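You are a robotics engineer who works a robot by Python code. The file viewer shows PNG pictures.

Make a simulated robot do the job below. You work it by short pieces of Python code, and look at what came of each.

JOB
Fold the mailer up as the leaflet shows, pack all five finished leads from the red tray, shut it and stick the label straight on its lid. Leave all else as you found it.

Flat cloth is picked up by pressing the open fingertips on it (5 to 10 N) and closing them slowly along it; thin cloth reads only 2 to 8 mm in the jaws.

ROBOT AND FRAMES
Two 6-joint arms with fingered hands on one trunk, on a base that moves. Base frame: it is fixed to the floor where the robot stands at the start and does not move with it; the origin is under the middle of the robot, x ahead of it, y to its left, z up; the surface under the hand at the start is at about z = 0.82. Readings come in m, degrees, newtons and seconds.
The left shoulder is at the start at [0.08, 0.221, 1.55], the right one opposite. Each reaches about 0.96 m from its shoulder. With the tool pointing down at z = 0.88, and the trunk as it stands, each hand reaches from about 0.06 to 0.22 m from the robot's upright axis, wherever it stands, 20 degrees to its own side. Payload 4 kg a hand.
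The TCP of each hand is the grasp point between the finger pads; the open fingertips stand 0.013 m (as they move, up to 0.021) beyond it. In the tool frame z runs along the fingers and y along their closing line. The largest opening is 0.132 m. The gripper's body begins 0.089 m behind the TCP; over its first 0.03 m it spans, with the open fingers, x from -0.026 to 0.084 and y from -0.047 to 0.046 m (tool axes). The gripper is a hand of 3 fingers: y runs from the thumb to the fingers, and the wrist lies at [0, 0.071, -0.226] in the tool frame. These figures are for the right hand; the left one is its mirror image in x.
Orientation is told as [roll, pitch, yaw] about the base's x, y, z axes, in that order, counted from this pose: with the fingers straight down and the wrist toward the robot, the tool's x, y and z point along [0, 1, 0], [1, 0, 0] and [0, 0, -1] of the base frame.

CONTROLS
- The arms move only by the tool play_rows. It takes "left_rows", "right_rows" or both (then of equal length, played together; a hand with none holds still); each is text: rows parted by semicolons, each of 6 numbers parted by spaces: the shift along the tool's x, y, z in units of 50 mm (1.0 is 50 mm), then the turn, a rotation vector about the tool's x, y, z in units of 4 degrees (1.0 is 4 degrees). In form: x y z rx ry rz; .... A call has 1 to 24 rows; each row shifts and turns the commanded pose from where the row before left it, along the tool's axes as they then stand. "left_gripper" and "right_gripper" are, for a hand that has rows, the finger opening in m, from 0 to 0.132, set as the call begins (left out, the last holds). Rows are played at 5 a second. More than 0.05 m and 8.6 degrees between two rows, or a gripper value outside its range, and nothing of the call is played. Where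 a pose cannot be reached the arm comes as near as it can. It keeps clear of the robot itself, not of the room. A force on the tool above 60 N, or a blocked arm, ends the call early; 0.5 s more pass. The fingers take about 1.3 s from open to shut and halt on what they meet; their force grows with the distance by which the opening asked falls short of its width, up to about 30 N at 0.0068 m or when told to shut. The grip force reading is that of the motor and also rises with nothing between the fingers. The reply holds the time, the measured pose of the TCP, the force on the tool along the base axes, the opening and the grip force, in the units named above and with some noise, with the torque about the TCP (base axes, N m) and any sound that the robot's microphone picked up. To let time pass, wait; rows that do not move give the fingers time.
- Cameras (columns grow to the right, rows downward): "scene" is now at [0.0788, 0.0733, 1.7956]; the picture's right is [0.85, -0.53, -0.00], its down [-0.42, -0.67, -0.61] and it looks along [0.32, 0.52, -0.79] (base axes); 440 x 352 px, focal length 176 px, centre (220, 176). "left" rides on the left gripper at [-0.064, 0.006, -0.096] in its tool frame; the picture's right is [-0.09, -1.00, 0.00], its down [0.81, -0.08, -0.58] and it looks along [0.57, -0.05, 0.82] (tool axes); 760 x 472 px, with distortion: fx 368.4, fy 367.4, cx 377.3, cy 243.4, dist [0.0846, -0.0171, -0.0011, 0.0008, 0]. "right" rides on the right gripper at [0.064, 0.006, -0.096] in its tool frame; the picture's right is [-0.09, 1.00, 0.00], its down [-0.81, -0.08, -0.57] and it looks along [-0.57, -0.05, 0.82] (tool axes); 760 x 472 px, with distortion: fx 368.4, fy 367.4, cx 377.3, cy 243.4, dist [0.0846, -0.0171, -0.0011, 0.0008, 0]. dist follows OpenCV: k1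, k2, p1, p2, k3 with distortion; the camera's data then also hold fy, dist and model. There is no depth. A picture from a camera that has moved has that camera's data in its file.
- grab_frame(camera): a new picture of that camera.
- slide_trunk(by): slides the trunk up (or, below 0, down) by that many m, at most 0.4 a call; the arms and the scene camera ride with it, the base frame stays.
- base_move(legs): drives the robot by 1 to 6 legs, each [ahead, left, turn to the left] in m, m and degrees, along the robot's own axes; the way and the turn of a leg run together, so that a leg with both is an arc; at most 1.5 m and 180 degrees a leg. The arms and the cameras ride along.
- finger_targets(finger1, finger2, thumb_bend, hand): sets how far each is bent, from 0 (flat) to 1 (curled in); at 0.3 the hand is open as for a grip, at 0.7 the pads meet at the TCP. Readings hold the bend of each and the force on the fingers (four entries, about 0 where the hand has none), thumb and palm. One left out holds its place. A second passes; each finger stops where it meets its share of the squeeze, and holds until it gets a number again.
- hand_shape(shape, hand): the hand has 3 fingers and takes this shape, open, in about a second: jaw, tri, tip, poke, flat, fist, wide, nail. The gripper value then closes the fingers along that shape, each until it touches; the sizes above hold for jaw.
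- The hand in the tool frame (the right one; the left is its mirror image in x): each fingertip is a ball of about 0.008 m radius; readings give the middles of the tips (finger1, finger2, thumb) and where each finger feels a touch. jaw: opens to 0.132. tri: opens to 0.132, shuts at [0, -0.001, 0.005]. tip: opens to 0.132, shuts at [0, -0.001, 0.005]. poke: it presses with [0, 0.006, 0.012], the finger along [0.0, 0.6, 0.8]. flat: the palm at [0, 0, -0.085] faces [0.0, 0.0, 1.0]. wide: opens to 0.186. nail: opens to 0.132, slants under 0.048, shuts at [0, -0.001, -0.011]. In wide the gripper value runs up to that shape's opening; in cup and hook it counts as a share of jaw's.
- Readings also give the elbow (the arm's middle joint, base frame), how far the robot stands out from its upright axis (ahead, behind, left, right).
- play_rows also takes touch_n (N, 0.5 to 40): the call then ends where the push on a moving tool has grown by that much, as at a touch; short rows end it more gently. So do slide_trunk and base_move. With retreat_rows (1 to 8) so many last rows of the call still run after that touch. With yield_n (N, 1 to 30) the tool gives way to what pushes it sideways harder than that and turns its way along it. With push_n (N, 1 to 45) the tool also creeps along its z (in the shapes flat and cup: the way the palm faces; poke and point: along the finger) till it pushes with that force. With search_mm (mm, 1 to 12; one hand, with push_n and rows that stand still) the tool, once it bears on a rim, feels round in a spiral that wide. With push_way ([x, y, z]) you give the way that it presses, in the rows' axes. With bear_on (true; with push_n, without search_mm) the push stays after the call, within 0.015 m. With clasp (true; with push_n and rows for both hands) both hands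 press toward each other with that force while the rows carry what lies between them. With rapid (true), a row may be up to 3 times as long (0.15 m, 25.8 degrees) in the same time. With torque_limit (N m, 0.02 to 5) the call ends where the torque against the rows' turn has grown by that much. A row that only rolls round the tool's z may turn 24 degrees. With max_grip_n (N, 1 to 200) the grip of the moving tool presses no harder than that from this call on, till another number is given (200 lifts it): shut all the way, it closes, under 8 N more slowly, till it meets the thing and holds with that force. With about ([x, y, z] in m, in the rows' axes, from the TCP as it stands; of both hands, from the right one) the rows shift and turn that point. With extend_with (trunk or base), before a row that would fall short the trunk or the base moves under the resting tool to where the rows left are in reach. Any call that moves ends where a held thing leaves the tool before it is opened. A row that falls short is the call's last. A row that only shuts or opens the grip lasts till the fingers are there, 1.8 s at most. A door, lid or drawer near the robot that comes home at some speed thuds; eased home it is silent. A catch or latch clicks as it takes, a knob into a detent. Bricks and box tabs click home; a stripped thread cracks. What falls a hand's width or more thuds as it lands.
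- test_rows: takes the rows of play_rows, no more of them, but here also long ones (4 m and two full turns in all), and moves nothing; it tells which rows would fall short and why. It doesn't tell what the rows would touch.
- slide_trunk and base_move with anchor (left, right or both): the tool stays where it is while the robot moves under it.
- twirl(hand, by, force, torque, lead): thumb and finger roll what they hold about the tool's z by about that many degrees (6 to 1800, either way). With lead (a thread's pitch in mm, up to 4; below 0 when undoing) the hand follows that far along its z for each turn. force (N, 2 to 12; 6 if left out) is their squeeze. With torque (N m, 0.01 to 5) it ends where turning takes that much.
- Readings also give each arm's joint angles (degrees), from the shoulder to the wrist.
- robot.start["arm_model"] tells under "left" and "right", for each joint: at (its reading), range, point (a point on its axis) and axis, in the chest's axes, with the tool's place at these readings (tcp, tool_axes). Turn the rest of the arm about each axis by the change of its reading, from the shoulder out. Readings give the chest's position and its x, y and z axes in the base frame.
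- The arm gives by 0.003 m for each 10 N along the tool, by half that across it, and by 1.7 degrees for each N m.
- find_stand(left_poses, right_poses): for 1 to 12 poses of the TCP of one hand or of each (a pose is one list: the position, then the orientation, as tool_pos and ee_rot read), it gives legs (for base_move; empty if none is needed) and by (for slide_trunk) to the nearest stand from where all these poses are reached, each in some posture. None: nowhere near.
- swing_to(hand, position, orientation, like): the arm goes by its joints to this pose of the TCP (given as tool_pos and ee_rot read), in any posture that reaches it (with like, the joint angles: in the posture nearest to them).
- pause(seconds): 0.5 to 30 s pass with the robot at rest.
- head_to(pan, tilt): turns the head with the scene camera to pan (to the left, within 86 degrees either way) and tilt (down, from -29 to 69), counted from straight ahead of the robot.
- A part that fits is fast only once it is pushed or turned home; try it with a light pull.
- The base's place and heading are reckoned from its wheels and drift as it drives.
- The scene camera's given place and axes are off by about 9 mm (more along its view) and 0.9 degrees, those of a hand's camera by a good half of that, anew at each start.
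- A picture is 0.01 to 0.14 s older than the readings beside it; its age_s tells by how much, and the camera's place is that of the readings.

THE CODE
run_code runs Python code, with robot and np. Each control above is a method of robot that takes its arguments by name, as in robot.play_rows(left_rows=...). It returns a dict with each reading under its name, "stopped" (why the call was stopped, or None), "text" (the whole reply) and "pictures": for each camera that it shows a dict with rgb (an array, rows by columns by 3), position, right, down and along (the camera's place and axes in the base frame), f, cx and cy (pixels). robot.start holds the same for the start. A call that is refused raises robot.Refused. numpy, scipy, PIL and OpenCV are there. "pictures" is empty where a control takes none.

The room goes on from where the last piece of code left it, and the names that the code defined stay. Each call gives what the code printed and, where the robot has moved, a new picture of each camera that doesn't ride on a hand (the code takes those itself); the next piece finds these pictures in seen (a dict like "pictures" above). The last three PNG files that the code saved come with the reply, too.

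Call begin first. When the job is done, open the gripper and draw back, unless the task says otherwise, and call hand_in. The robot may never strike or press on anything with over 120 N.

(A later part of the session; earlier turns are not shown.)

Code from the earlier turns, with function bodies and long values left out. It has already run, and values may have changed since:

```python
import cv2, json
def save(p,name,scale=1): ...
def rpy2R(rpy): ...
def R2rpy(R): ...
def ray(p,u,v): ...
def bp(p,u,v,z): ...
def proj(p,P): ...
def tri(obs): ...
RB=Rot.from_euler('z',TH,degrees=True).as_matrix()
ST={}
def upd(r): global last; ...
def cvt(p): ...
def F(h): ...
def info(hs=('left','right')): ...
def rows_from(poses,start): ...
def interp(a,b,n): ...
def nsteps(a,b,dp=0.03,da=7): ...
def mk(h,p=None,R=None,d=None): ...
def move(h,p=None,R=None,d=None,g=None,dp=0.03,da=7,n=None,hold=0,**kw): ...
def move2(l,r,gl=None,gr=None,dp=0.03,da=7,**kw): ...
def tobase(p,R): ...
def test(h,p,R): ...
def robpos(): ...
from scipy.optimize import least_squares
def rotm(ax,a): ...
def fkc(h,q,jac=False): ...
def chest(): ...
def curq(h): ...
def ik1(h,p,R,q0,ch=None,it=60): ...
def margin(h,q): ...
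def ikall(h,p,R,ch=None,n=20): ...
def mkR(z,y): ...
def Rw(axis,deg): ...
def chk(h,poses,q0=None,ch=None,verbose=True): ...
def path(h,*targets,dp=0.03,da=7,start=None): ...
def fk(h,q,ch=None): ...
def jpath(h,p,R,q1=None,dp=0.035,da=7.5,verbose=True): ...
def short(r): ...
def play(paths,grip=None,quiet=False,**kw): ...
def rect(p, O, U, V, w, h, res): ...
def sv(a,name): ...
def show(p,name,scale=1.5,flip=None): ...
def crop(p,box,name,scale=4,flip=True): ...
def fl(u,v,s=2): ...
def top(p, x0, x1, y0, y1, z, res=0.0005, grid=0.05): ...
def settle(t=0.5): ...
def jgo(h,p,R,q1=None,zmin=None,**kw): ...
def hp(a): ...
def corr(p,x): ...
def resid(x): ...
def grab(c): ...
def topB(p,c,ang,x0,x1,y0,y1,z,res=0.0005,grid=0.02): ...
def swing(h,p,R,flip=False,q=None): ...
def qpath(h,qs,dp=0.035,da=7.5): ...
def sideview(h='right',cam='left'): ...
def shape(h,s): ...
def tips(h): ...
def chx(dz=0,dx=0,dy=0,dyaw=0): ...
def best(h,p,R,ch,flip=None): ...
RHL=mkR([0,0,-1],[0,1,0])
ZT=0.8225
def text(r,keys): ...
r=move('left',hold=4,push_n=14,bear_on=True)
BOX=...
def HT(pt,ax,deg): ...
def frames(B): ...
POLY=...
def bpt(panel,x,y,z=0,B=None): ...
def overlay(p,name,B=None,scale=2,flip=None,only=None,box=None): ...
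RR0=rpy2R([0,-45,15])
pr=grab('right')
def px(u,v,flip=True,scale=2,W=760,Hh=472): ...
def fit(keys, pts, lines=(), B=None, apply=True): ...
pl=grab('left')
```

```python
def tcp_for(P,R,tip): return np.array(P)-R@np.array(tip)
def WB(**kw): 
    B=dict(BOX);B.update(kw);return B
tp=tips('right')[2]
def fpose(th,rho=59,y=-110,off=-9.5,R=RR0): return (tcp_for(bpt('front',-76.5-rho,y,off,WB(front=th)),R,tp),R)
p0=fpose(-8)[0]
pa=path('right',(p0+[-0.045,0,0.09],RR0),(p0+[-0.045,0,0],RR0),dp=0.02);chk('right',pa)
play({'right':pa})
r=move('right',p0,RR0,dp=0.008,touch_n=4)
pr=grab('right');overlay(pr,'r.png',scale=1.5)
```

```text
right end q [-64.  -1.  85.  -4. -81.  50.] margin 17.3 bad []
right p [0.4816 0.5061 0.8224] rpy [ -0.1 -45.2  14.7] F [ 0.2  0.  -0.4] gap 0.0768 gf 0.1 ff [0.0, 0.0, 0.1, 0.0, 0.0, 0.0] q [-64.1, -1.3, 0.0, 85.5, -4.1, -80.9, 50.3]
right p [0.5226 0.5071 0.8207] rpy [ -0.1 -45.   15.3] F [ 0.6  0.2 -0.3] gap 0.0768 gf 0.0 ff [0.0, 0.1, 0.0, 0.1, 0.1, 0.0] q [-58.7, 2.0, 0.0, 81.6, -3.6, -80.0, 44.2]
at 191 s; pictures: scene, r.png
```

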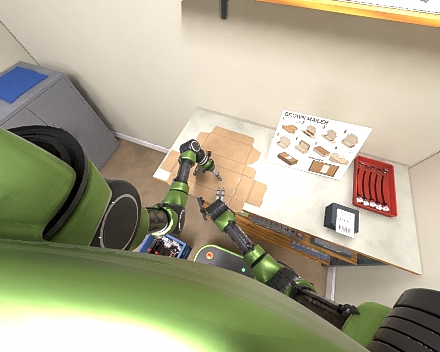

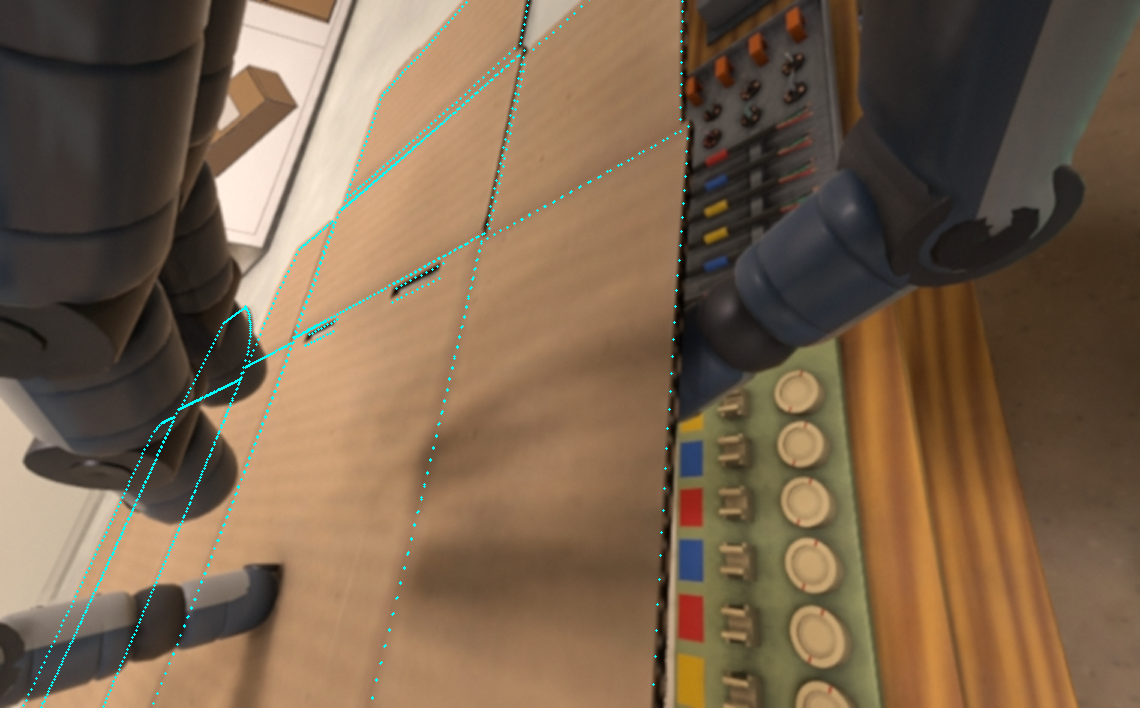

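```python
def MF(h): return (RB.T@np.array(last[h+'_mean force'])).round(2)
r=play({'right':[fpose(t) for t in range(-2,31,4)]+[fpose(30)]*4});print(MF('right'),MF('left'))
r=play({'right':[fpose(t) for t in range(35,61,5)]+[fpose(60)]*4});print(MF('right'),MF('left'))
pr=grab('right');overlay(pr,'r.png',B=WB(front=60),scale=1.5)
r=play({'right':[fpose(t) for t in range(54,9,-6)]+[fpose(10)]*3});print(MF('right'))
pr=grab('right');overlay(pr,'r2.png',B=WB(front=30),scale=1.5)
pl=grab('left');overlay(pl,'l.png',B=WB(front=30),scale=1.5)
```

```text
right p [0.5281 0.506  0.8591] rpy [ -0.  -45.2  15.2] F [ 0.4  0.7 -6.6] gap 0.0784 gf 2.2 ff [0.0, 0.0, 0.0, 0.0, 5.5, 0.0] q [-58.0, 1.2, 0.0, 89.0, -3.6, -86.4, 43.2]
[-1.15  0.33 -7.21] [ 1.16 -0.71 15.71]
right p [0.5427 0.5053 0.887 ] rpy [ -0.1 -44.6  14.9] F [-3.2 -1.  -5.9] gap 0.0772 gf 3.1 ff [0.0, 0.1, 0.1, 0.0, 6.0, 0.0] q [-56.0, 2.3, 0.0, 92.6, -3.1, -91.5, 41.4]
[-3.91 -1.35 -5.51] [ 3.9  -1.4  12.18]
right p [0.5224 0.506  0.8404] rpy [  0.1 -45.1  15.1] F [ 0.1 -1.3  0. ] gap 0.0695 gf 0.1 ff [0.0, 0.1, 0.0, 0.1, 0.0, 0.1] q [-58.6, 1.3, 0.0, 85.8, -3.6, -83.5, 44.0]
[0.05 0.04 0.03]
at 198 s; pictures: scene, r.png, r2.png, l.png
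```

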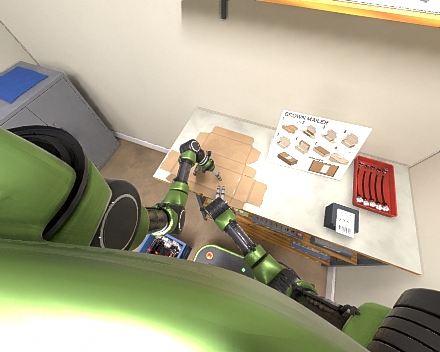

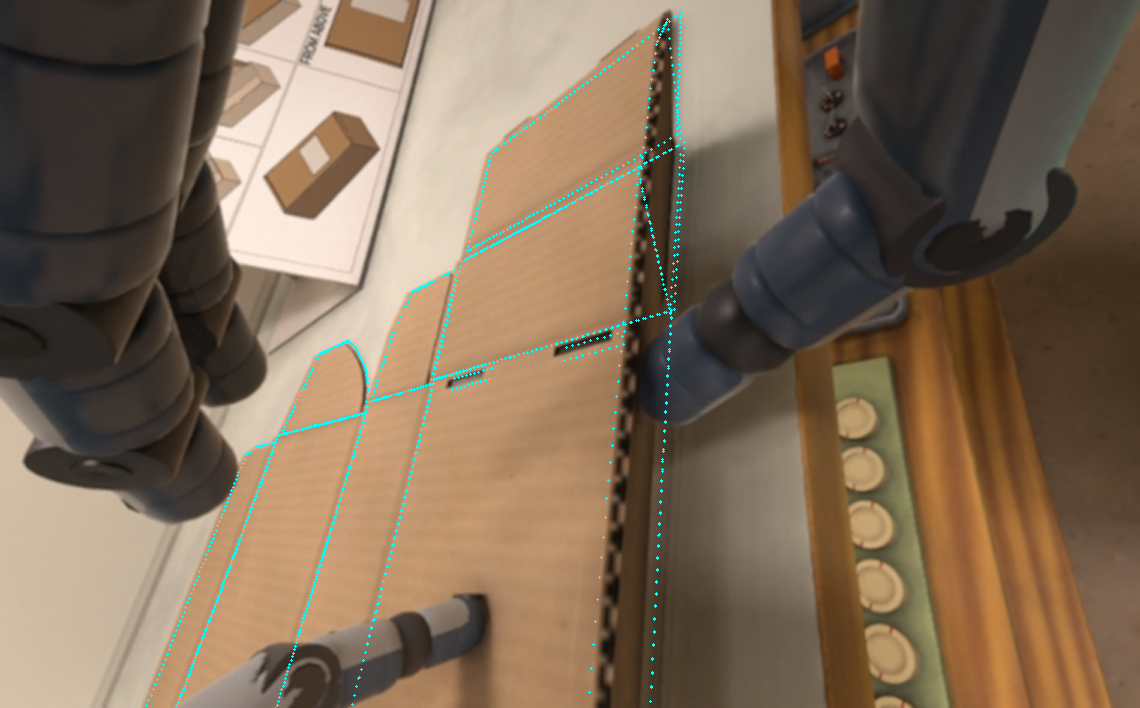

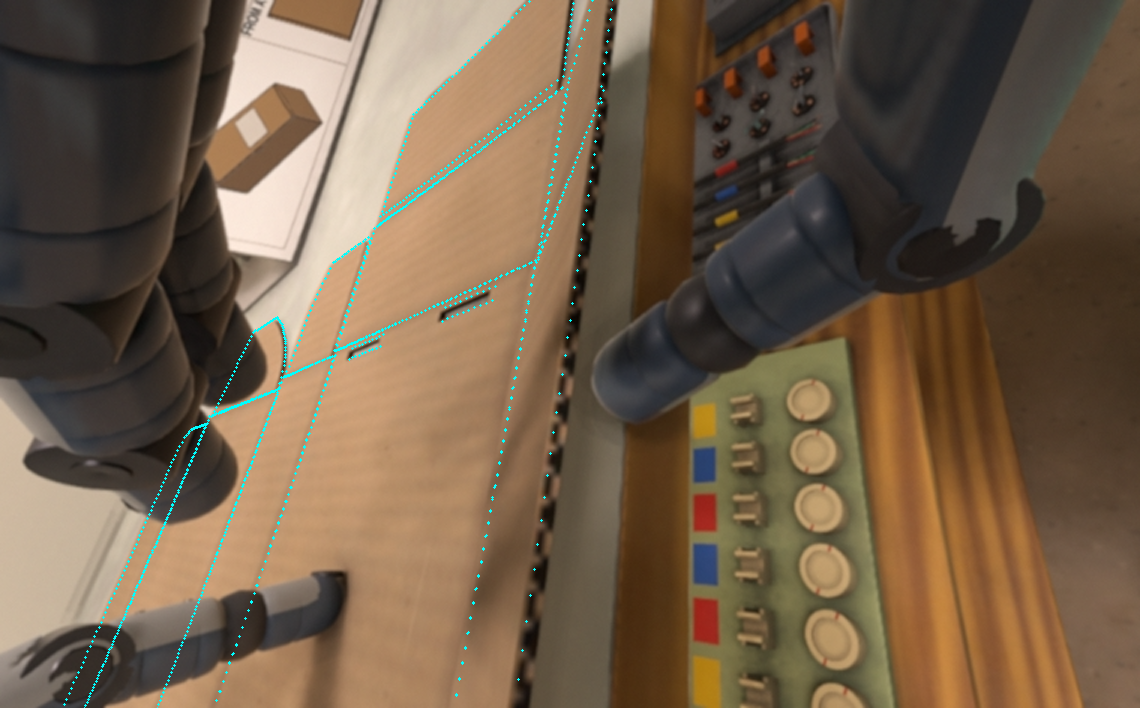

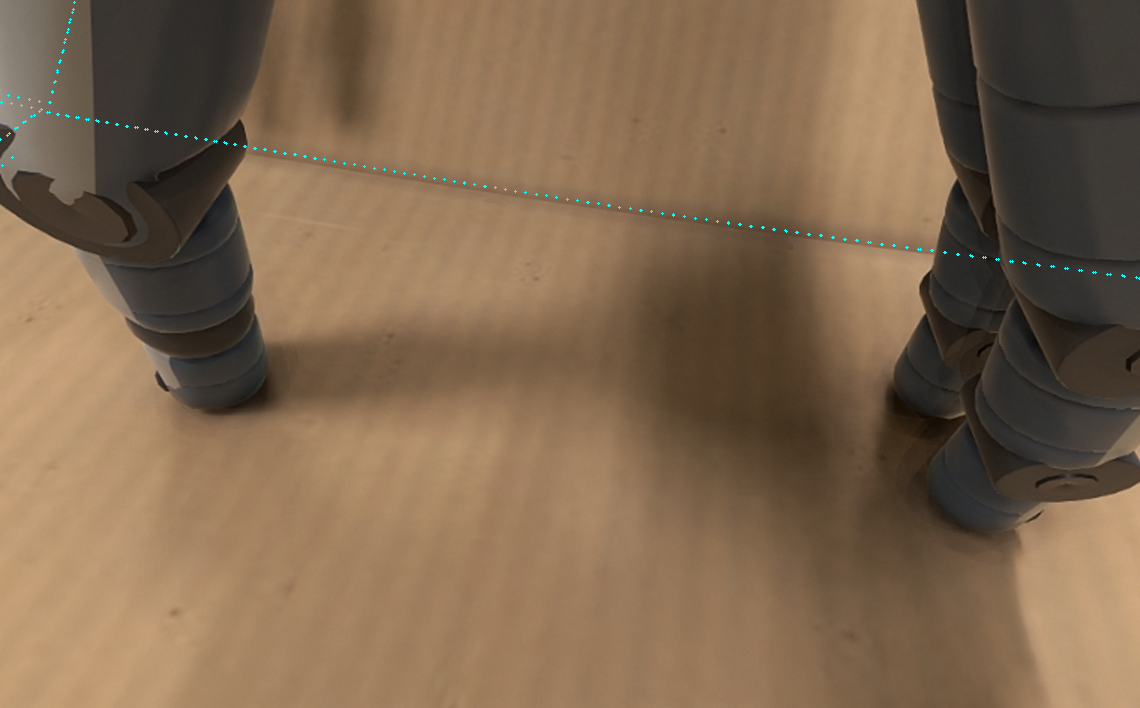

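```python
from scipy.spatial import cKDTree
from matplotlib.path import Path as MPath
```

```text
Traceback (most recent call last):
  File "code38", line 3, in <module>
    from matplotlib.path import Path as MPath
ModuleNotFoundError: No module named 'matplotlib'
at 198 s; pictures: none, as the robot has not moved
```

```python
from scipy.spatial import cKDTree
BOX['front']=30
SAMP={}
for k,pls in POLY.items():
    P=np.array(pls[0],np.float32);pts_=[]
    for i in range(len(P)):
        pts_+=list(np.linspace(P[i],P[(i+1)%len(P)],max(2,int(np.linalg.norm(P[i]-P[(i+1)%len(P)])/3))))
    for x in np.arange(P[:,0].min(),P[:,0].max(),5):
        for y in np.arange(P[:,1].min(),P[:,1].max(),5):
            if cv2.pointPolygonTest(P,(float(x),float(y)),False)>0: pts_.append([x,y])
    A=np.array(pts_,float)/1000;SAMP[k]=np.c_[A,np.zeros(len(A)),np.ones(len(A))]
FB=[0.3,0.55,0.66,0.73,1.0]
FJ=np.array([[.066,-.051,.077,-.018,.074,.005],[.060,-.049,.052,-.013,.033,.005],[.050,-.045,.037,-.011,.015,.005],[.041,-.043,.023,-.011,.0005,.003],[.006,-.052,-.03,-.058,-.0336,-.076]])
TB=[0.3,0.55,0.66,0.74]
TJ=np.array([[-.0565,-.05,-.069,-.0175,-.075,.004],[-.0545,-.049,-.0425,-.0165,-.034,.004],[-.045,-.0435,-.0275,-.0135,-.015,.004],[-.035,-.041,-.011,-.016,.0016,.001]])
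def g2b(g): return float(np.interp(g,[0,0.015,0.05,0.1,0.132],[0.73,0.66,0.55,0.4,0.3]))
def handspheres(h,fb,tb):
    sx=1 if h=='right' else -1;S=[]
    def cap(a,b,r,n,name,r2=None):
        for t in np.linspace(0,1,n): S.append((*(np.array(a)*(1-t)+np.array(b)*t),r if r2 is None else r*(1-t)+r2*t,name))
    if fb=='flat': f=[.038,-.043,.035,-.007,.026,.016];t=[-.0015,-.047,.012,-.017,.023,.001]
    else:
        f=[np.interp(fb,FB,FJ[:,i]) for i in range(6)];t=[np.interp(tb,TB,TJ[:,i]) for i in range(6)]
    for x in (0.012,-0.012):
        cap([x,.033,-.095],[x,f[0],f[1]],.0115,6,'f_prox');cap([x,f[0],f[1]],[x,f[2],f[3]],.0105,5,'f_mid');cap([x,f[2],f[3]],[x,f[4],f[5]],.009,4,'f_tip',.008)
    cap([0,-.03,-.09],[0,t[0],t[1]],.012,6,'t_prox');cap([0,t[0],t[1]],[0,t[2],t[3]],.0105,5,'t_mid',.009);cap([0,t[2],t[3]],[0,t[4],t[5]],.0085,4,'t_tip',.008)
    cap([0,-.02,-.114],[0,.02,-.114],.029,4,'palm');cap([0,0,-.14],[0,.026,-.172],.032,3,'neck',.038);cap([0,.026,-.172],[0,.071,-.226],.04,3,'wrist',.058)
    cap([.066*sx,.006,-.10],[.078*sx,.006,-.12],.013,3,'cam');cap([.07*sx,0,-.115],[.03*sx,-.03,-.125],.008,4,'cam')
    return np.array([s[:3] for s in S]),np.array([s[3] for s in S]),[s[4] for s in S]
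def world_sph(h,pose,fb,tb,q=None,ch=None):
    C,r,n=handspheres(h,fb,tb);C=pose[0]+C@pose[1].T
    if q is not None:
        cp,cR=ch or chest();pts=fkc(h,q,True)[3]@cR.T+cp
        fa=np.linspace(pts[4],pts[3],6);ua=np.linspace(pts[3],pts[2],3)
        C=np.vstack([C,fa,ua]);r=np.r_[r,[.042]*6,[.06]*3];n=n+['forearm']*6+['elbow']*3
    return C,r,n
def gridpts(O,U,V,s=0.01):
    O,U,V=map(np.array,(O,U,V))
    return np.array([O+a*U+b*V for a in np.linspace(0,1,max(2,int(np.linalg.norm(U)/s))) for b in np.linspace(0,1,max(2,int(np.linalg.norm(V)/s)))])
ENV={'leaflet':np.vstack([gridpts([0.868,0.342,.8225],[0.02,-0.425,0],[0.16,0,0.26]),gridpts([0.868,0.342,.825],[0.02,-0.425,0],[0.19,0,0])]),
'disp':np.vstack([gridpts([0.555,-0.02,z],[0.14,0,0],[0,-0.125,0]) for z in (0.835,0.865,0.897)]),
'tray':np.vstack([gridpts([0.735,-0.145,0.862],[0.31,0,0],[0,-0.003,0]),gridpts([0.735,-0.335,0.862],[0.31,0,0],[0,-0.003,0]),gridpts([0.735,-0.145,0.862],[0.003,0,0],[0,-0.19,0])])}
ENVT={k:cKDTree(v) for k,v in ENV.items()}
def clear(h,pose,fb,tb,B=None,q=None,ch=None,other=None,thr=0.02,T0=None):
    C,r,n=world_sph(h,pose,fb,tb,q,ch);out={}
    def add(k,d):
        for i in np.where(d<thr)[0]:
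            key=n[i]+'/'+k;out[key]=min(out.get(key,1),d[i])
    if B is not None:
        Fm=frames(B)
        for k in POLY:
            T=Fm[k] if T0 is None else T0@Fm[k]
            Ci=(C-T[:3,3])@T[:3,:3]
            add(k,STREE[k].query(Ci)[0]-r-0.0008)
    for k,t in ENVT.items(): add(k,t.query(C)[0]-r)
    add('table',np.hypot(np.maximum(0.532-C[:,0],0),np.maximum(C[:,2]-ZT,0))-r)
    if other is not None:
        C2,r2,n2=other;D=np.linalg.norm(C[:,None]-C2[None],axis=2)-r[:,None]-r2[None]
        add('other',D.min(1))
    return out
STREE={k:cKDTree(v[:,:3]) for k,v in SAMP.items()}
def sweep(h,poses,fb,tb,Bs=None,q0=None,ch=None,other=None,thr=0.015,T0s=None,label=''):
    q=curq(h) if q0 is None else np.array(q0,float);res={};wm=999;bad=[];qs=[]
    for i,ps in enumerate(poses):
        q,e=ik1(h,ps[0],ps[1],q,ch);wm=min(wm,margin(h,q));qs.append(q)
        if e>1.5e-3: bad.append(i)
        B=Bs[i] if isinstance(Bs,list) else Bs
        for k,v in clear(h,ps,fb,tb,B,q,ch,other,thr,None if T0s is None else T0s[i]).items():
            if k not in res or v<res[k][0]: res[k]=(v,i)
    print(label,h,'q',qs[0].round(0).astype(int).tolist(),'->',q.round(0).astype(int).tolist(),'margin %.0f'%wm,'minq2 %.0f'%min(x[1] for x in qs),'bad',bad,'|',', '.join('%s %d@%d'%(k,round(v[0]*1000),v[1]) for k,v in sorted(res.items(),key=lambda kv:kv[1][0])))
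    return q
def RBx(B=None): return Rw([0,0,1],(B or BOX)['a'])
RH=RBx()@Rw([1,0,0],0.5)@RHL
hold=(bpt('floor',105,55,12),RH)
qh=sweep('left',[hold],.3,.3,BOX)
oth=world_sph('left',hold,.3,.3,qh)
def T_floor(th):
    T=frames(BOX)['floor'];return T@HT([76.5,0,0],[0,1,0],th)@np.linalg.inv(T)
tp=tips('right')[2];print(tp)
def lpose(th,rho=48,y=-115,R=RR0):
    B=WB(front=30+min(th,25)*0.25);P=T_floor(th)@np.r_[bpt('front',-76.5-rho,y,-9.5,B),1]
    return (tcp_for(P[:3],R,tp),R)
ths=list(range(0,66,5))
Bs=[WB(front=30+min(t,25)*0.25,back=t) for t in ths];T0s=[T_floor(t) for t in ths]
sweep('right',[lpose(t,R=rpy2R([0,-45-t*0.4,15])) for t in ths],.3,.67,Bs,other=oth,T0s=T0s,thr=0.03)
sweep('left',[hold]*len(ths),.3,.3,Bs,q0=qh,T0s=T0s,thr=0.03)
```

```text
left q [14, 37, 35, 38, -86, 66] -> [14, 37, 35, 38, -86, 66] margin 29 minq2 37 bad [] | t_tip/back -1@0, f_tip/back -1@0, t_tip/table 0@0, f_tip/table 0@0, f_tip/floor 9@0
[ 0.0001 -0.0096  0.0018]
 right q [-57, 1, 86, -3, -84, 42] -> [-48, 3, 102, -17, -79, 33] margin 27 minq2 -1 bad [] | t_tip/front 0@13, t_tip/table 7@0, t_mid/front 11@0, t_mid/table 23@0, t_prox/front 27@0, t_mid/eFR 28@0, t_tip/eFR 29@0
 left q [14, 37, 35, 38, -86, 66] -> [14, 37, 35, 38, -86, 66] margin 29 minq2 37 bad [] | t_tip/back -1@11, f_tip/back -1@7, t_tip/table 0@0, f_tip/table 0@0, f_tip/floor 9@5, forearm/front 14@13, f_mid/floor 17@13, f_tip/eBL 17@7, t_mid/back 19@11, f_mid/back 19@11, t_tip/floor 21@5, t_mid/table 21@0, f_mid/table 21@0, f_tip/sL 24@0, f_tip/lid 25@11, wrist/front 26@13, f_mid/sL 26@13, f_mid/eBL 27@7, t_mid/floor 28@13, f_prox/floor 30@13, forearm/eFL 30@13
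at 198 s; pictures: none, as the robot has not moved
```

```python
def press(h,P,R,n=20,up=0.02,bear=True,g=None):
    move(h,np.array(P)+[0,0,up],R,g=g,quiet=True)
    r=move(h,np.array(P)-[0,0,0.008],R,dp=0.004,touch_n=2,quiet=True)
    r=move(h,hold=5,push_n=n,bear_on=bear);return r
move('left',d=[0,0,0.03],quiet=True)
press('left',hold[0],RH,25)
poses=[lpose(t,R=rpy2R([0,-45-t*0.4,15])) for t in np.arange(-2,31,2.5)]
r=play({'right':path('right',poses[0],dp=0.01)+poses[1:]+[poses[-1]]*3});print(MF('right'),MF('left'))
pr=grab('right');show(pr,'r.png');pl=grab('left');show(pl,'l.png')
```

```text
!! stopped in row 7 (left hand): the force on the tool changed by as much as was asked; the commanded pose now lies on the row's line, as far along as the tool got
left p [0.7628 0.6592 0.8334] rpy [-0.1 -0.2 87.9] F [-5.8 -0.  24.8] gap 0.1318 gf 0.0 ff [5.0, 6.8, 0.0, 0.1, 13.3, 0.0] q [14.1, 36.9, 0.0, 34.7, 38.0, -85.7, 65.9]
right p [0.5675 0.4978 0.9504] rpy [  0.4 -57.   14.7] F [-0.5  0.3 -1.5] gap 0.0716 gf 1.3 ff [0.0, 0.0, 0.1, 0.1, 2.2, 0.1] q [-56.1, -1.2, 0.0, 102.3, -10.9, -88.1, 40.4]
[-1.58  0.28 -1.56] [-4.61  0.6  24.4 ]
at 208 s; pictures: scene, r.png, l.png
```

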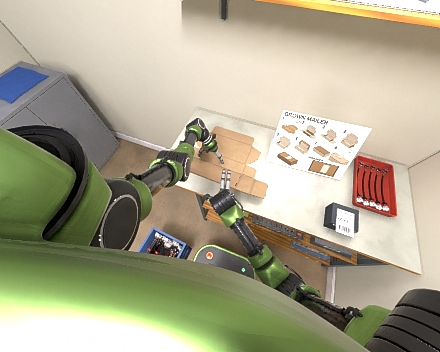

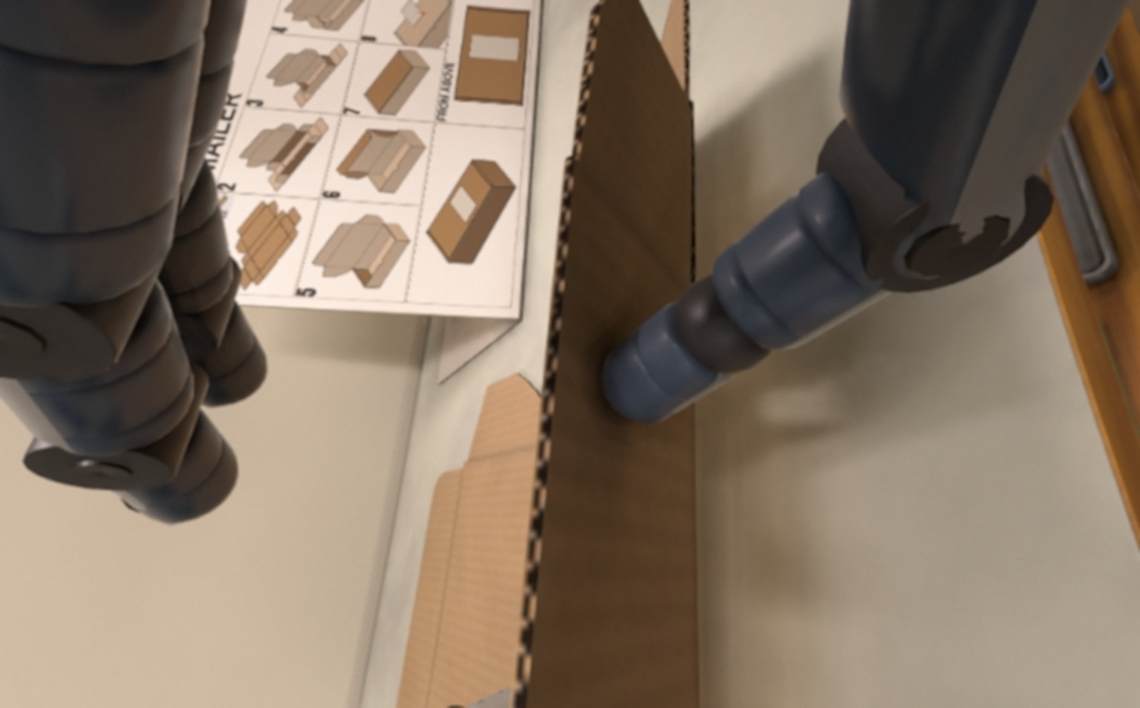

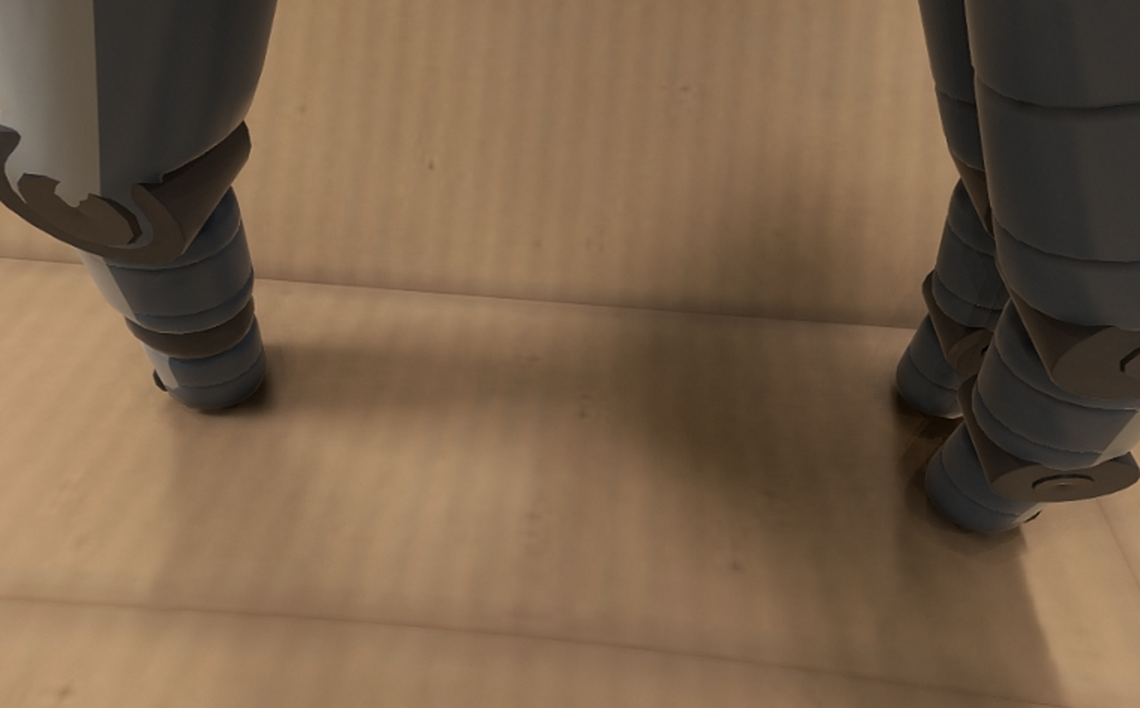

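```python
def lp2(t,**k): return lpose(t,R=rpy2R([0,-45-t*0.4,15]),**k)
poses=[lp2(t) for t in np.arange(32.5,63,2.5)]
r=play({'right':poses+[poses[-1]]*3});print(MF('right'),MF('left'))
pr=grab('right');show(pr,'r.png')
poses=[lp2(t) for t in np.arange(58,13,-4)]
r=play({'right':poses+[poses[-1]]*3});print(MF('right'),MF('left'))
pr=grab('right');show(pr,'r2.png')
```

```text
right p [0.656  0.4924 1.0192] rpy [  0.1 -70.   15. ] F [-1.8 -0.5 -0.8] gap 0.07 gf 0.9 ff [0.0, 0.0, 0.1, 0.1, 1.4, 0.1] q [-48.8, 2.6, 0.0, 103.1, -16.4, -80.5, 33.0]
[-1.47 -0.02 -0.33] [-3.86 -0.91 25.57]
right p [0.5429 0.5    0.8975] rpy [ -0.5 -50.7  15.2] F [0.7 0.5 0.3] gap 0.069 gf 0.0 ff [0.0, 0.0, 0.0, 0.1, 0.0, 0.0] q [-57.7, -0.6, 0.0, 95.4, -7.5, -87.2, 42.9]
[-0.07 -0.13 -0.04] [-3.83 -1.5  25.96]
at 216 s; pictures: scene, r.png, r2.png
```

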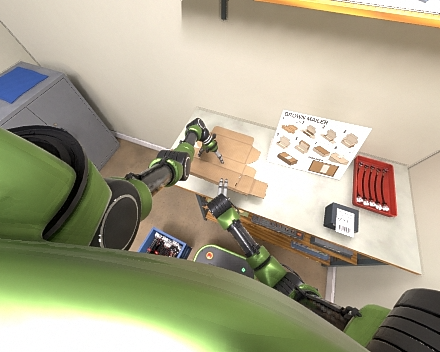

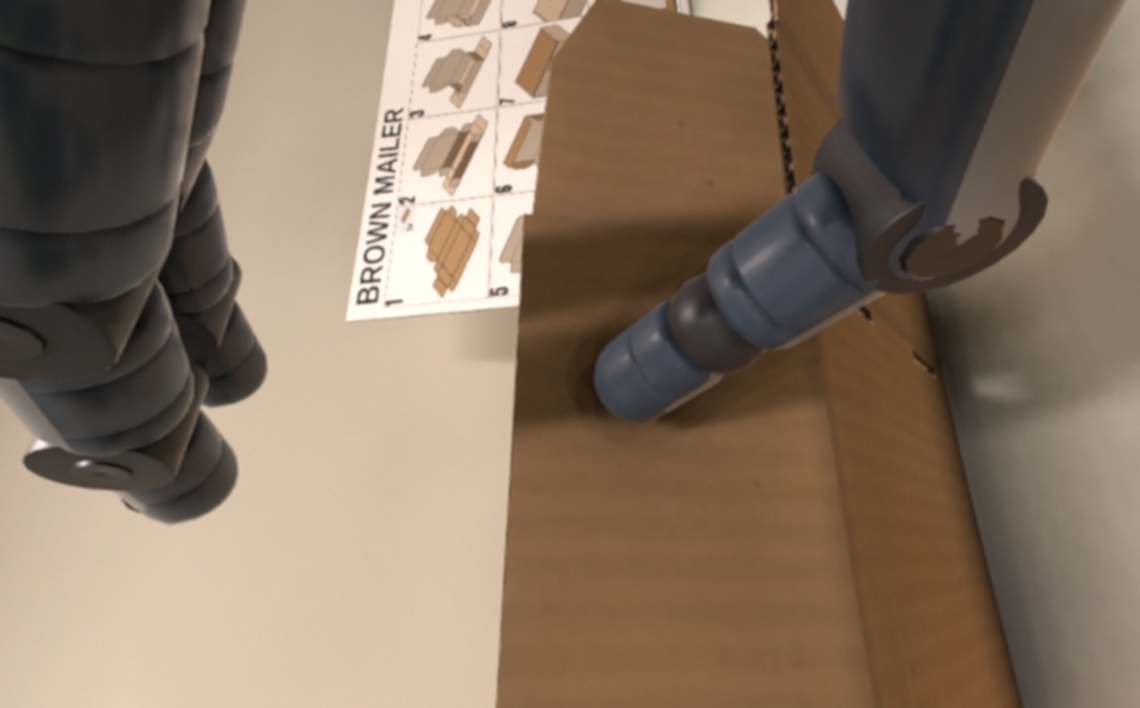

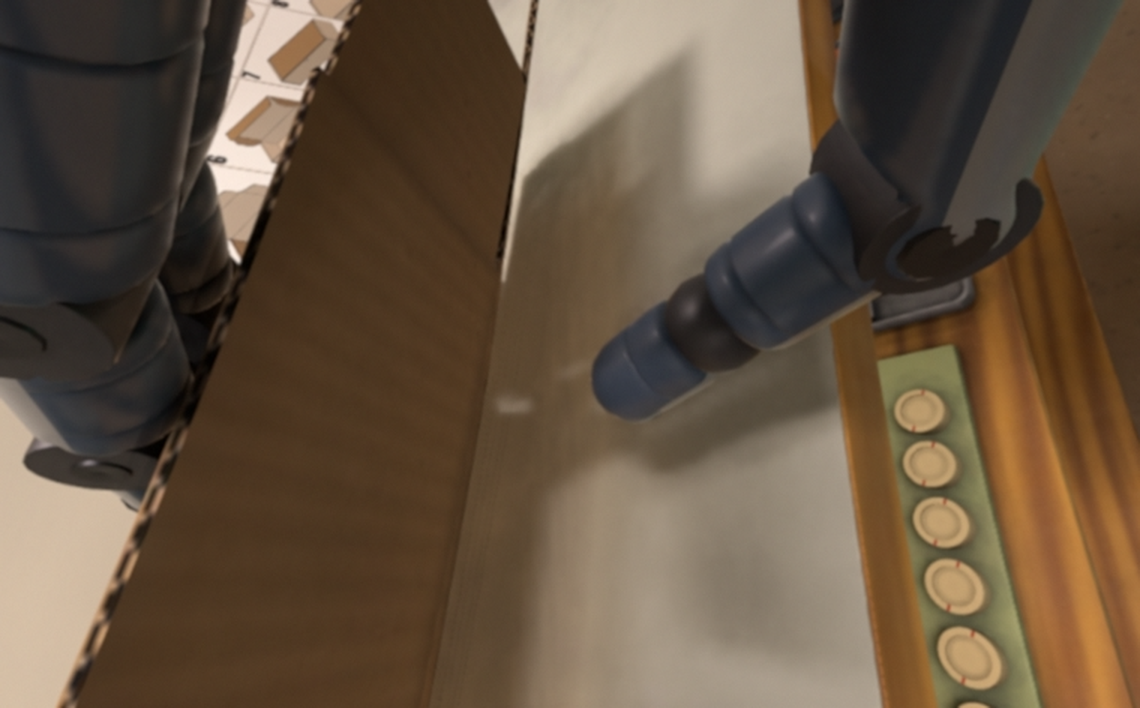

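```python
zr=ST['right'][1][:,2]
move('right',d=-0.09*zr,quiet=True)
move('right',[0.47,0.40,1.0],rpy2R([0,-50,15]),quiet=True)
move('left',d=[0,0,0.08],dp=0.01,quiet=True)
move('left',bpt('floor',15,30,90),RH,quiet=True)
pr=grab('right');show(pr,'r.png')
move('left',bpt('floor',15,30,16),RH,dp=0.006,touch_n=8)
move('left',d=[0,0,-0.012],dp=0.003,touch_n=3)
move('left',hold=5,push_n=8)
pr=grab('right');overlay(pr,'r2.png',B=WB(back=25));pl=grab('left');overlay(pl,'l.png',scale=1.5)
```

```text
left p [0.6712 0.6388 0.8364] rpy [ 0.2 -0.4 87.8] F [ 0.2 -0.9  1.2] gap 0.1314 gf 0.0 ff [0.0, 0.0, 0.0, 0.0, 0.2, 0.0] q [14.3, 15.1, 0.0, 70.7, 37.8, -97.3, 74.4]
!! stopped in row 3 (left hand): the force on the tool changed by as much as was asked; the commanded pose now lies on the row's line, as far along as the tool got
left p [0.671  0.6384 0.8339] rpy [ 0.3 -0.4 87.7] F [-0.1  1.3  1.7] gap 0.1314 gf 0.0 ff [0.1, 0.1, 0.1, 0.0, 1.7, 0.0] q [14.3, 15.2, 0.0, 70.2, 37.9, -97.0, 74.1]
STOPPED: stopped in row 3 (left hand): the force on the tool changed by as much as was asked; the commanded pose now lies on the row's line, as far along as the tool got
left p [0.6702 0.6384 0.8349] rpy [-0.  -0.5 87.8] F [-0.3 -1.8 10. ] gap 0.1315 gf 0.2 ff [2.3, 2.3, 0.1, 0.2, 4.9, 0.0] q [14.3, 15.1, 0.0, 70.0, 37.9, -96.7, 73.9]
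at 229 s; pictures: scene, r.png, r2.png, l.png
```

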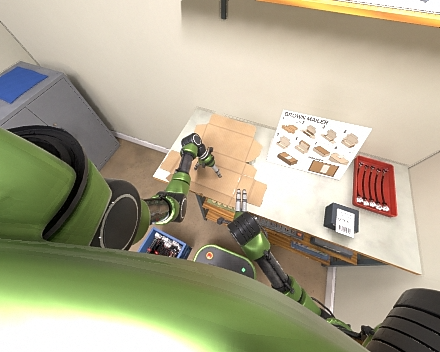

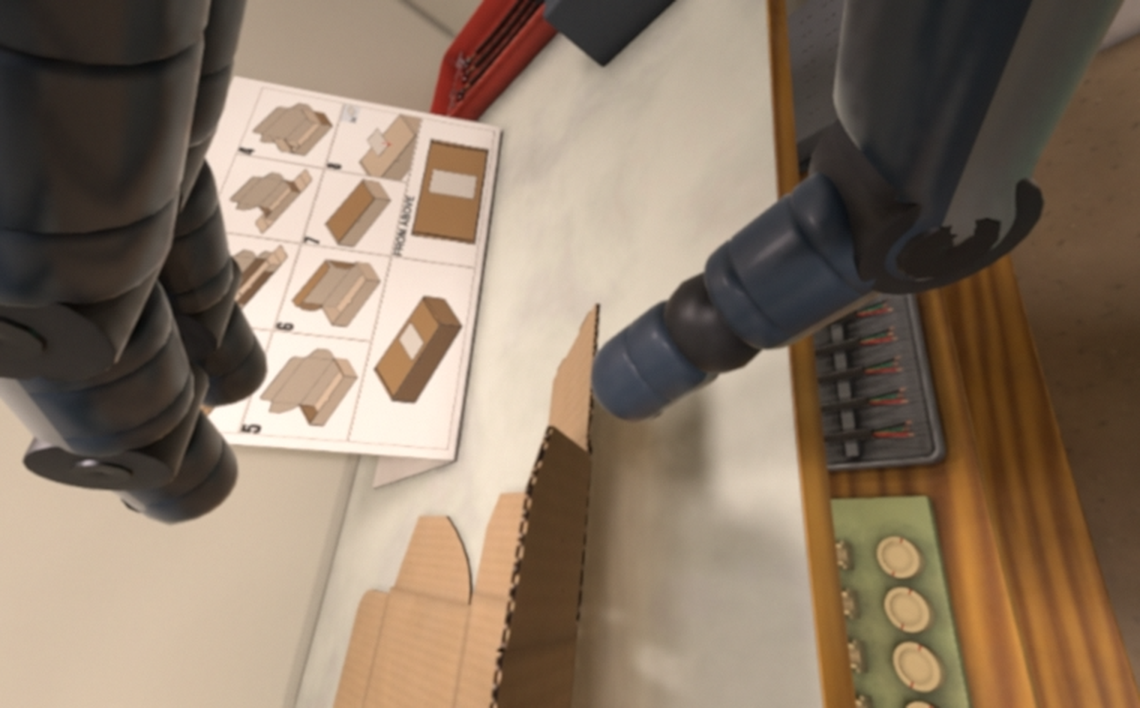

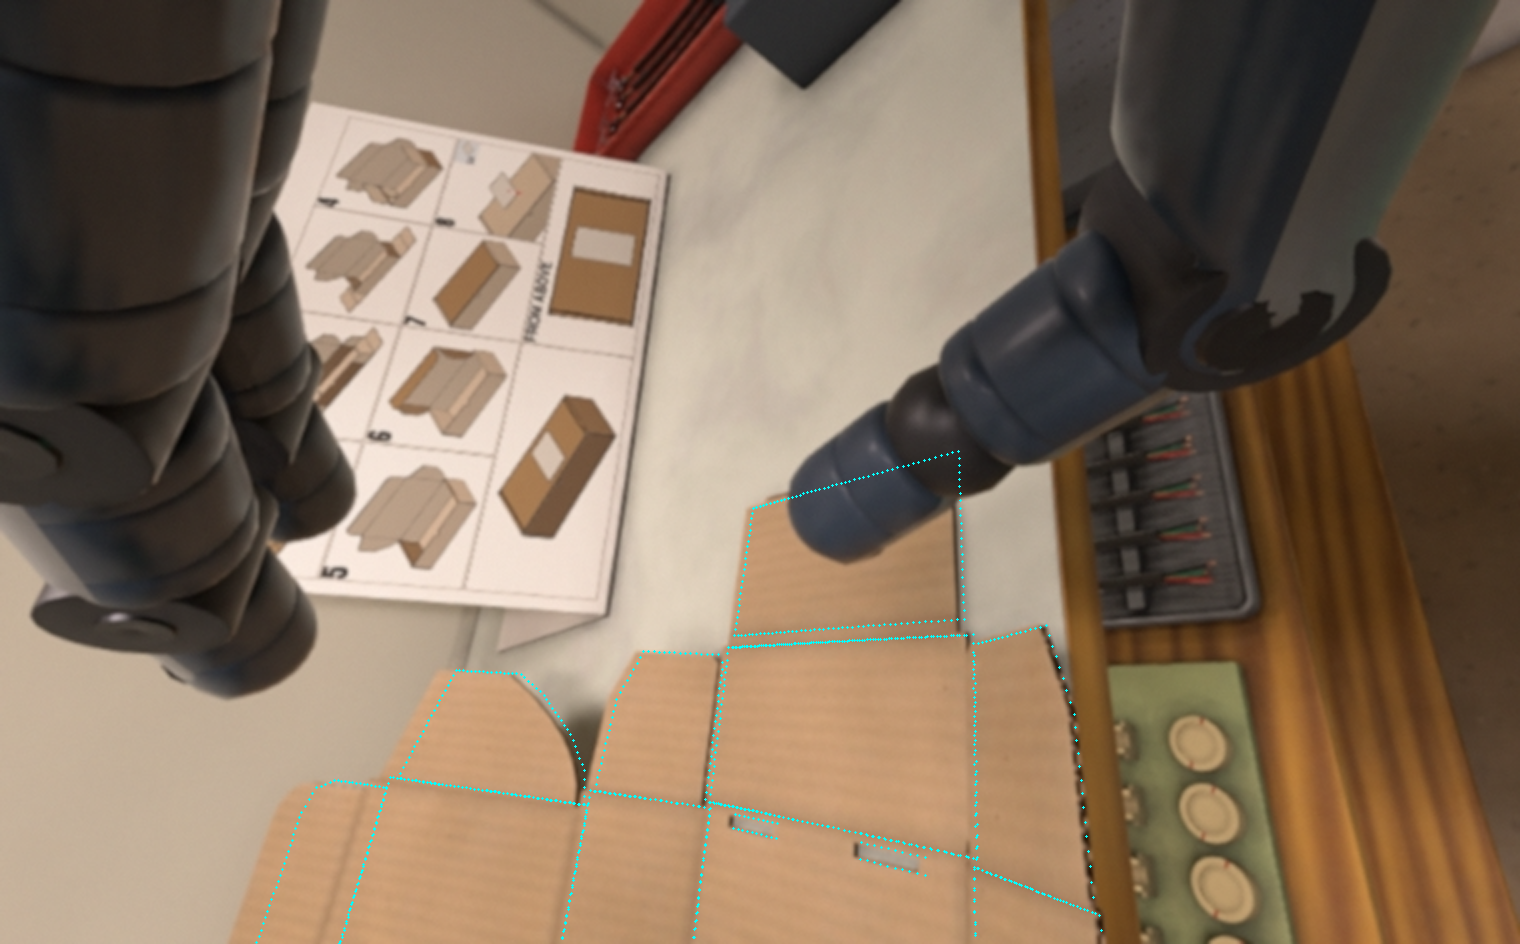

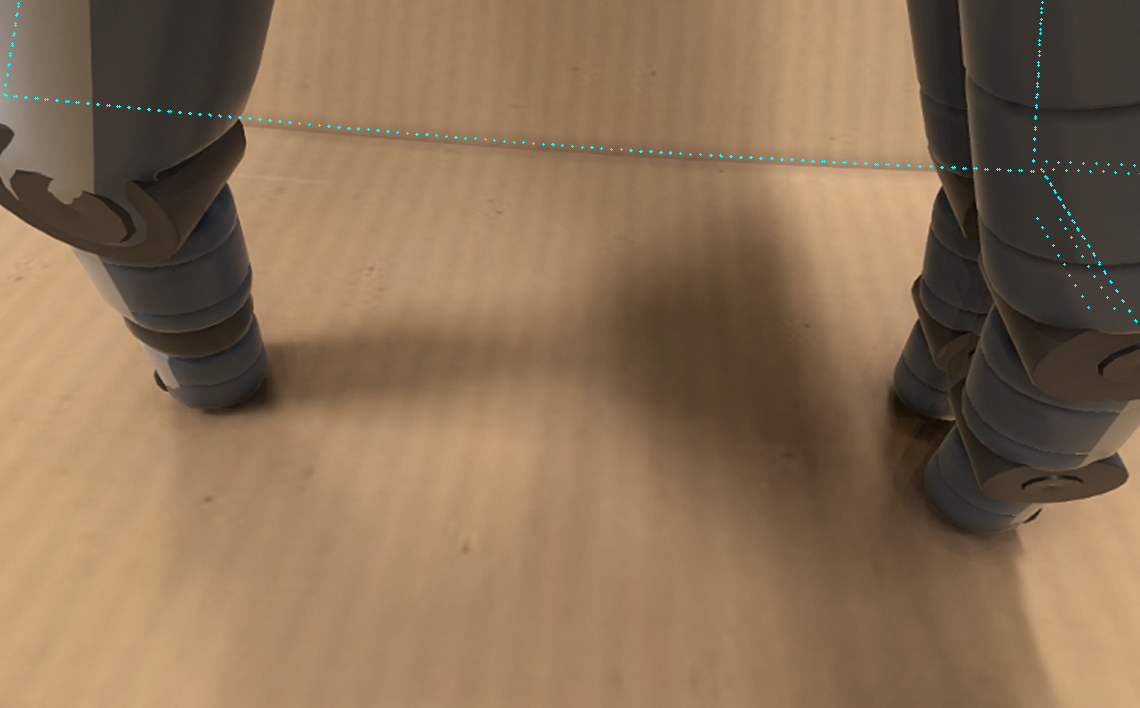

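```python
fit(['x','y','a','front','back'],[(pr,'floor',-25,-153.5,px(856,843)),(pr,'floor',56,-153.5,px(732,815)),(pr,'eFR',-131,-226,px(1045,627)),(pr,'dR',216,-210,px(512,673)),(pr,'dR',269,-210,px(440,671)),(pr,'sR',-77.5,-230,px(968,636)),(pr,'front',-148.5,-154,px(1100,915))],[(pl,'floor',(-76.5,-100),(-76.5,100),px(600,150,scale=1.5))])
BT=WB(x=0.66,y=0.52,a=20)
def Bback(th,B,k=0.45): 
    b=dict(B);b['back']=th;b['lid']=27*k*min(1,max(0,(th-30)/27));return b
ths=[26,35,50,65,80,95,108,119]
Bs=[Bback(t,BT) for t in ths]
for dz in [0,-0.06,-0.12]:
  ch=chx(dz)
  for tilt in [45,55]:
    for ysg in [1,-1]:
        Rh=RBx(BT)@Rw([0,1,0],-tilt)@mkR([0,0,-1],[0,ysg,0])
        P=bpt('floor',-15,0,9,BT)-Rh@np.array([0.006*(-ysg)*0,0,0.005])
        s=[x for x in ikall('right',P,Rh,ch,8) if x[4]<0]
        if s: sweep('right',[(P,Rh)]*len(Bs),.3,.3,Bs,q0=s[0],ch=ch,label='dz %.2f tilt %d ys %d'%(dz,tilt,ysg))
```

```text
{'x': 0.6546, 'y': 0.6089, 'a': -1.971, 'front': 28.2225, 'back': 28.0604} res [-0.6  0.  -0.  -0.2  0.2  0.   1.  -0.6 -0.5  0.4 -0.   0.3 -0.1  0.  -0.4]
dz 0.00 tilt 45 ys 1 right q [-56, 16, 57, -59, -78, -20] -> [-56, 16, 57, -59, -78, -20] margin 37 minq2 16 bad [] | cam/front -8@0, f_tip/floor -7@0, f_tip/table -7@0, t_tip/floor 1@0, t_tip/table 3@0, f_mid/floor 6@0, f_mid/table 7@0
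dz 0.00 tilt 45 ys -1 right q [-39, 4, 73, 49, -34, 61] -> [-39, 4, 73, 49, -34, 61] margin 68 minq2 4 bad [] | f_tip/table -7@0, f_tip/floor -6@0, cam/lid -5@7, t_tip/floor 1@0, t_tip/table 3@0, f_mid/floor 6@0, f_mid/table 7@0, cam/tuck 11@7
dz 0.00 tilt 55 ys 1 right q [-58, 15, 53, -67, -75, -7] -> [-58, 15, 53, -67, -75, -7] margin 40 minq2 15 bad [] | f_tip/table -8@0, f_tip/floor -8@0, cam/front 0@0, t_tip/floor 1@0, f_mid/floor 1@0, t_tip/table 2@0, f_mid/table 3@0, cam/table 4@0, t_mid/floor 12@0, t_mid/table 14@0
dz 0.00 tilt 55 ys -1 right q [-40, 2, 69, 66, -24, 38] -> [-40, 2, 69, 66, -24, 38] margin 67 minq2 2 bad [] | f_tip/table -8@0, f_tip/floor -6@0, t_tip/floor 1@0, f_mid/floor 1@0, t_tip/table 2@0, f_mid/table 3@0, t_mid/floor 12@0, t_mid/table 14@0
dz -0.06 tilt 45 ys 1 right q [-56, 13, 72, -57, -84, -31] -> [-56, 13, 72, -57, -84, -31] margin 31 minq2 13 bad [] | cam/front -8@0, f_tip/floor -7@0, f_tip/table -7@0, t_tip/floor 1@0, t_tip/table 3@0, f_mid/floor 6@0, f_mid/table 7@0
dz -0.06 tilt 45 ys -1 right q [-39, 2, 86, 40, -42, 73] -> [-39, 2, 86, 40, -42, 73] margin 61 minq2 2 bad [] | f_tip/table -7@0, f_tip/floor -6@0, cam/lid -5@7, t_tip/floor 1@0, t_tip/table 3@0, f_mid/floor 6@0, f_mid/table 7@0, cam/tuck 11@7
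dz -0.06 tilt 55 ys 1 right q [-58, 11, 70, -65, -81, -18] -> [-58, 11, 70, -65, -81, -18] margin 34 minq2 11 bad [] | f_tip/table -8@0, f_tip/floor -8@0, cam/front 0@0, t_tip/floor 1@0, f_mid/floor 1@0, t_tip/table 2@0, f_mid/table 3@0, cam/table 4@0, t_mid/floor 12@0, t_mid/table 14@0
dz -0.06 tilt 55 ys -1 right q [-40, -1, 84, 48, -30, 59] -> [-40, -1, 84, 48, -30, 59] margin 63 minq2 -1 bad [] | f_tip/table -8@0, f_tip/floor -6@0, t_tip/floor 1@0, f_mid/floor 1@0, t_tip/table 2@0, f_mid/table 3@0, t_mid/floor 12@0, t_mid/table 14@0
dz -0.12 tilt 45 ys 1 right q [-56, 12, 83, -57, -90, -39] -> [-56, 12, 83, -57, -90, -39] margin 25 minq2 12 bad [] | cam/front -8@0, f_tip/floor -7@0, f_tip/table -7@0, t_tip/floor 1@0, t_tip/table 3@0, f_mid/floor 6@0, f_mid/table 7@0
dz -0.12 tilt 45 ys -1 right q [-39, 1, 96, 34, -50, 82] -> [-39, 1, 96, 34, -50, 82] margin 51 minq2 1 bad [] | f_tip/table -7@0, f_tip/floor -6@0, cam/lid -5@7, t_tip/floor 1@0, t_tip/table 3@0, f_mid/floor 6@0, f_mid/table 7@0, cam/tuck 11@7
dz -0.12 tilt 55 ys 1 right q [-58, 9, 82, -64, -85, -28] -> [-58, 9, 82, -64, -85, -28] margin 30 minq2 9 bad [] | f_tip/table -8@0, f_tip/floor -8@0, cam/front 0@0, t_tip/floor 1@0, f_mid/floor 1@0, t_tip/table 2@0, f_mid/table 3@0, cam/table 4@0, t_mid/floor 12@0, t_mid/table 14@0
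dz -0.12 tilt 55 ys -1 right q [-41, -2, 95, 38, -38, 71] -> [-41, -2, 95, 38, -38, 71] margin 52 minq2 -2 bad [] | f_tip/table -8@0, f_tip/floor -6@0, t_tip/floor 1@0, f_mid/floor 1@0, t_tip/table 2@0, f_mid/table 3@0, t_mid/floor 12@0, t_mid/table 14@0
at 229 s; pictures: none, as the robot has not moved
```

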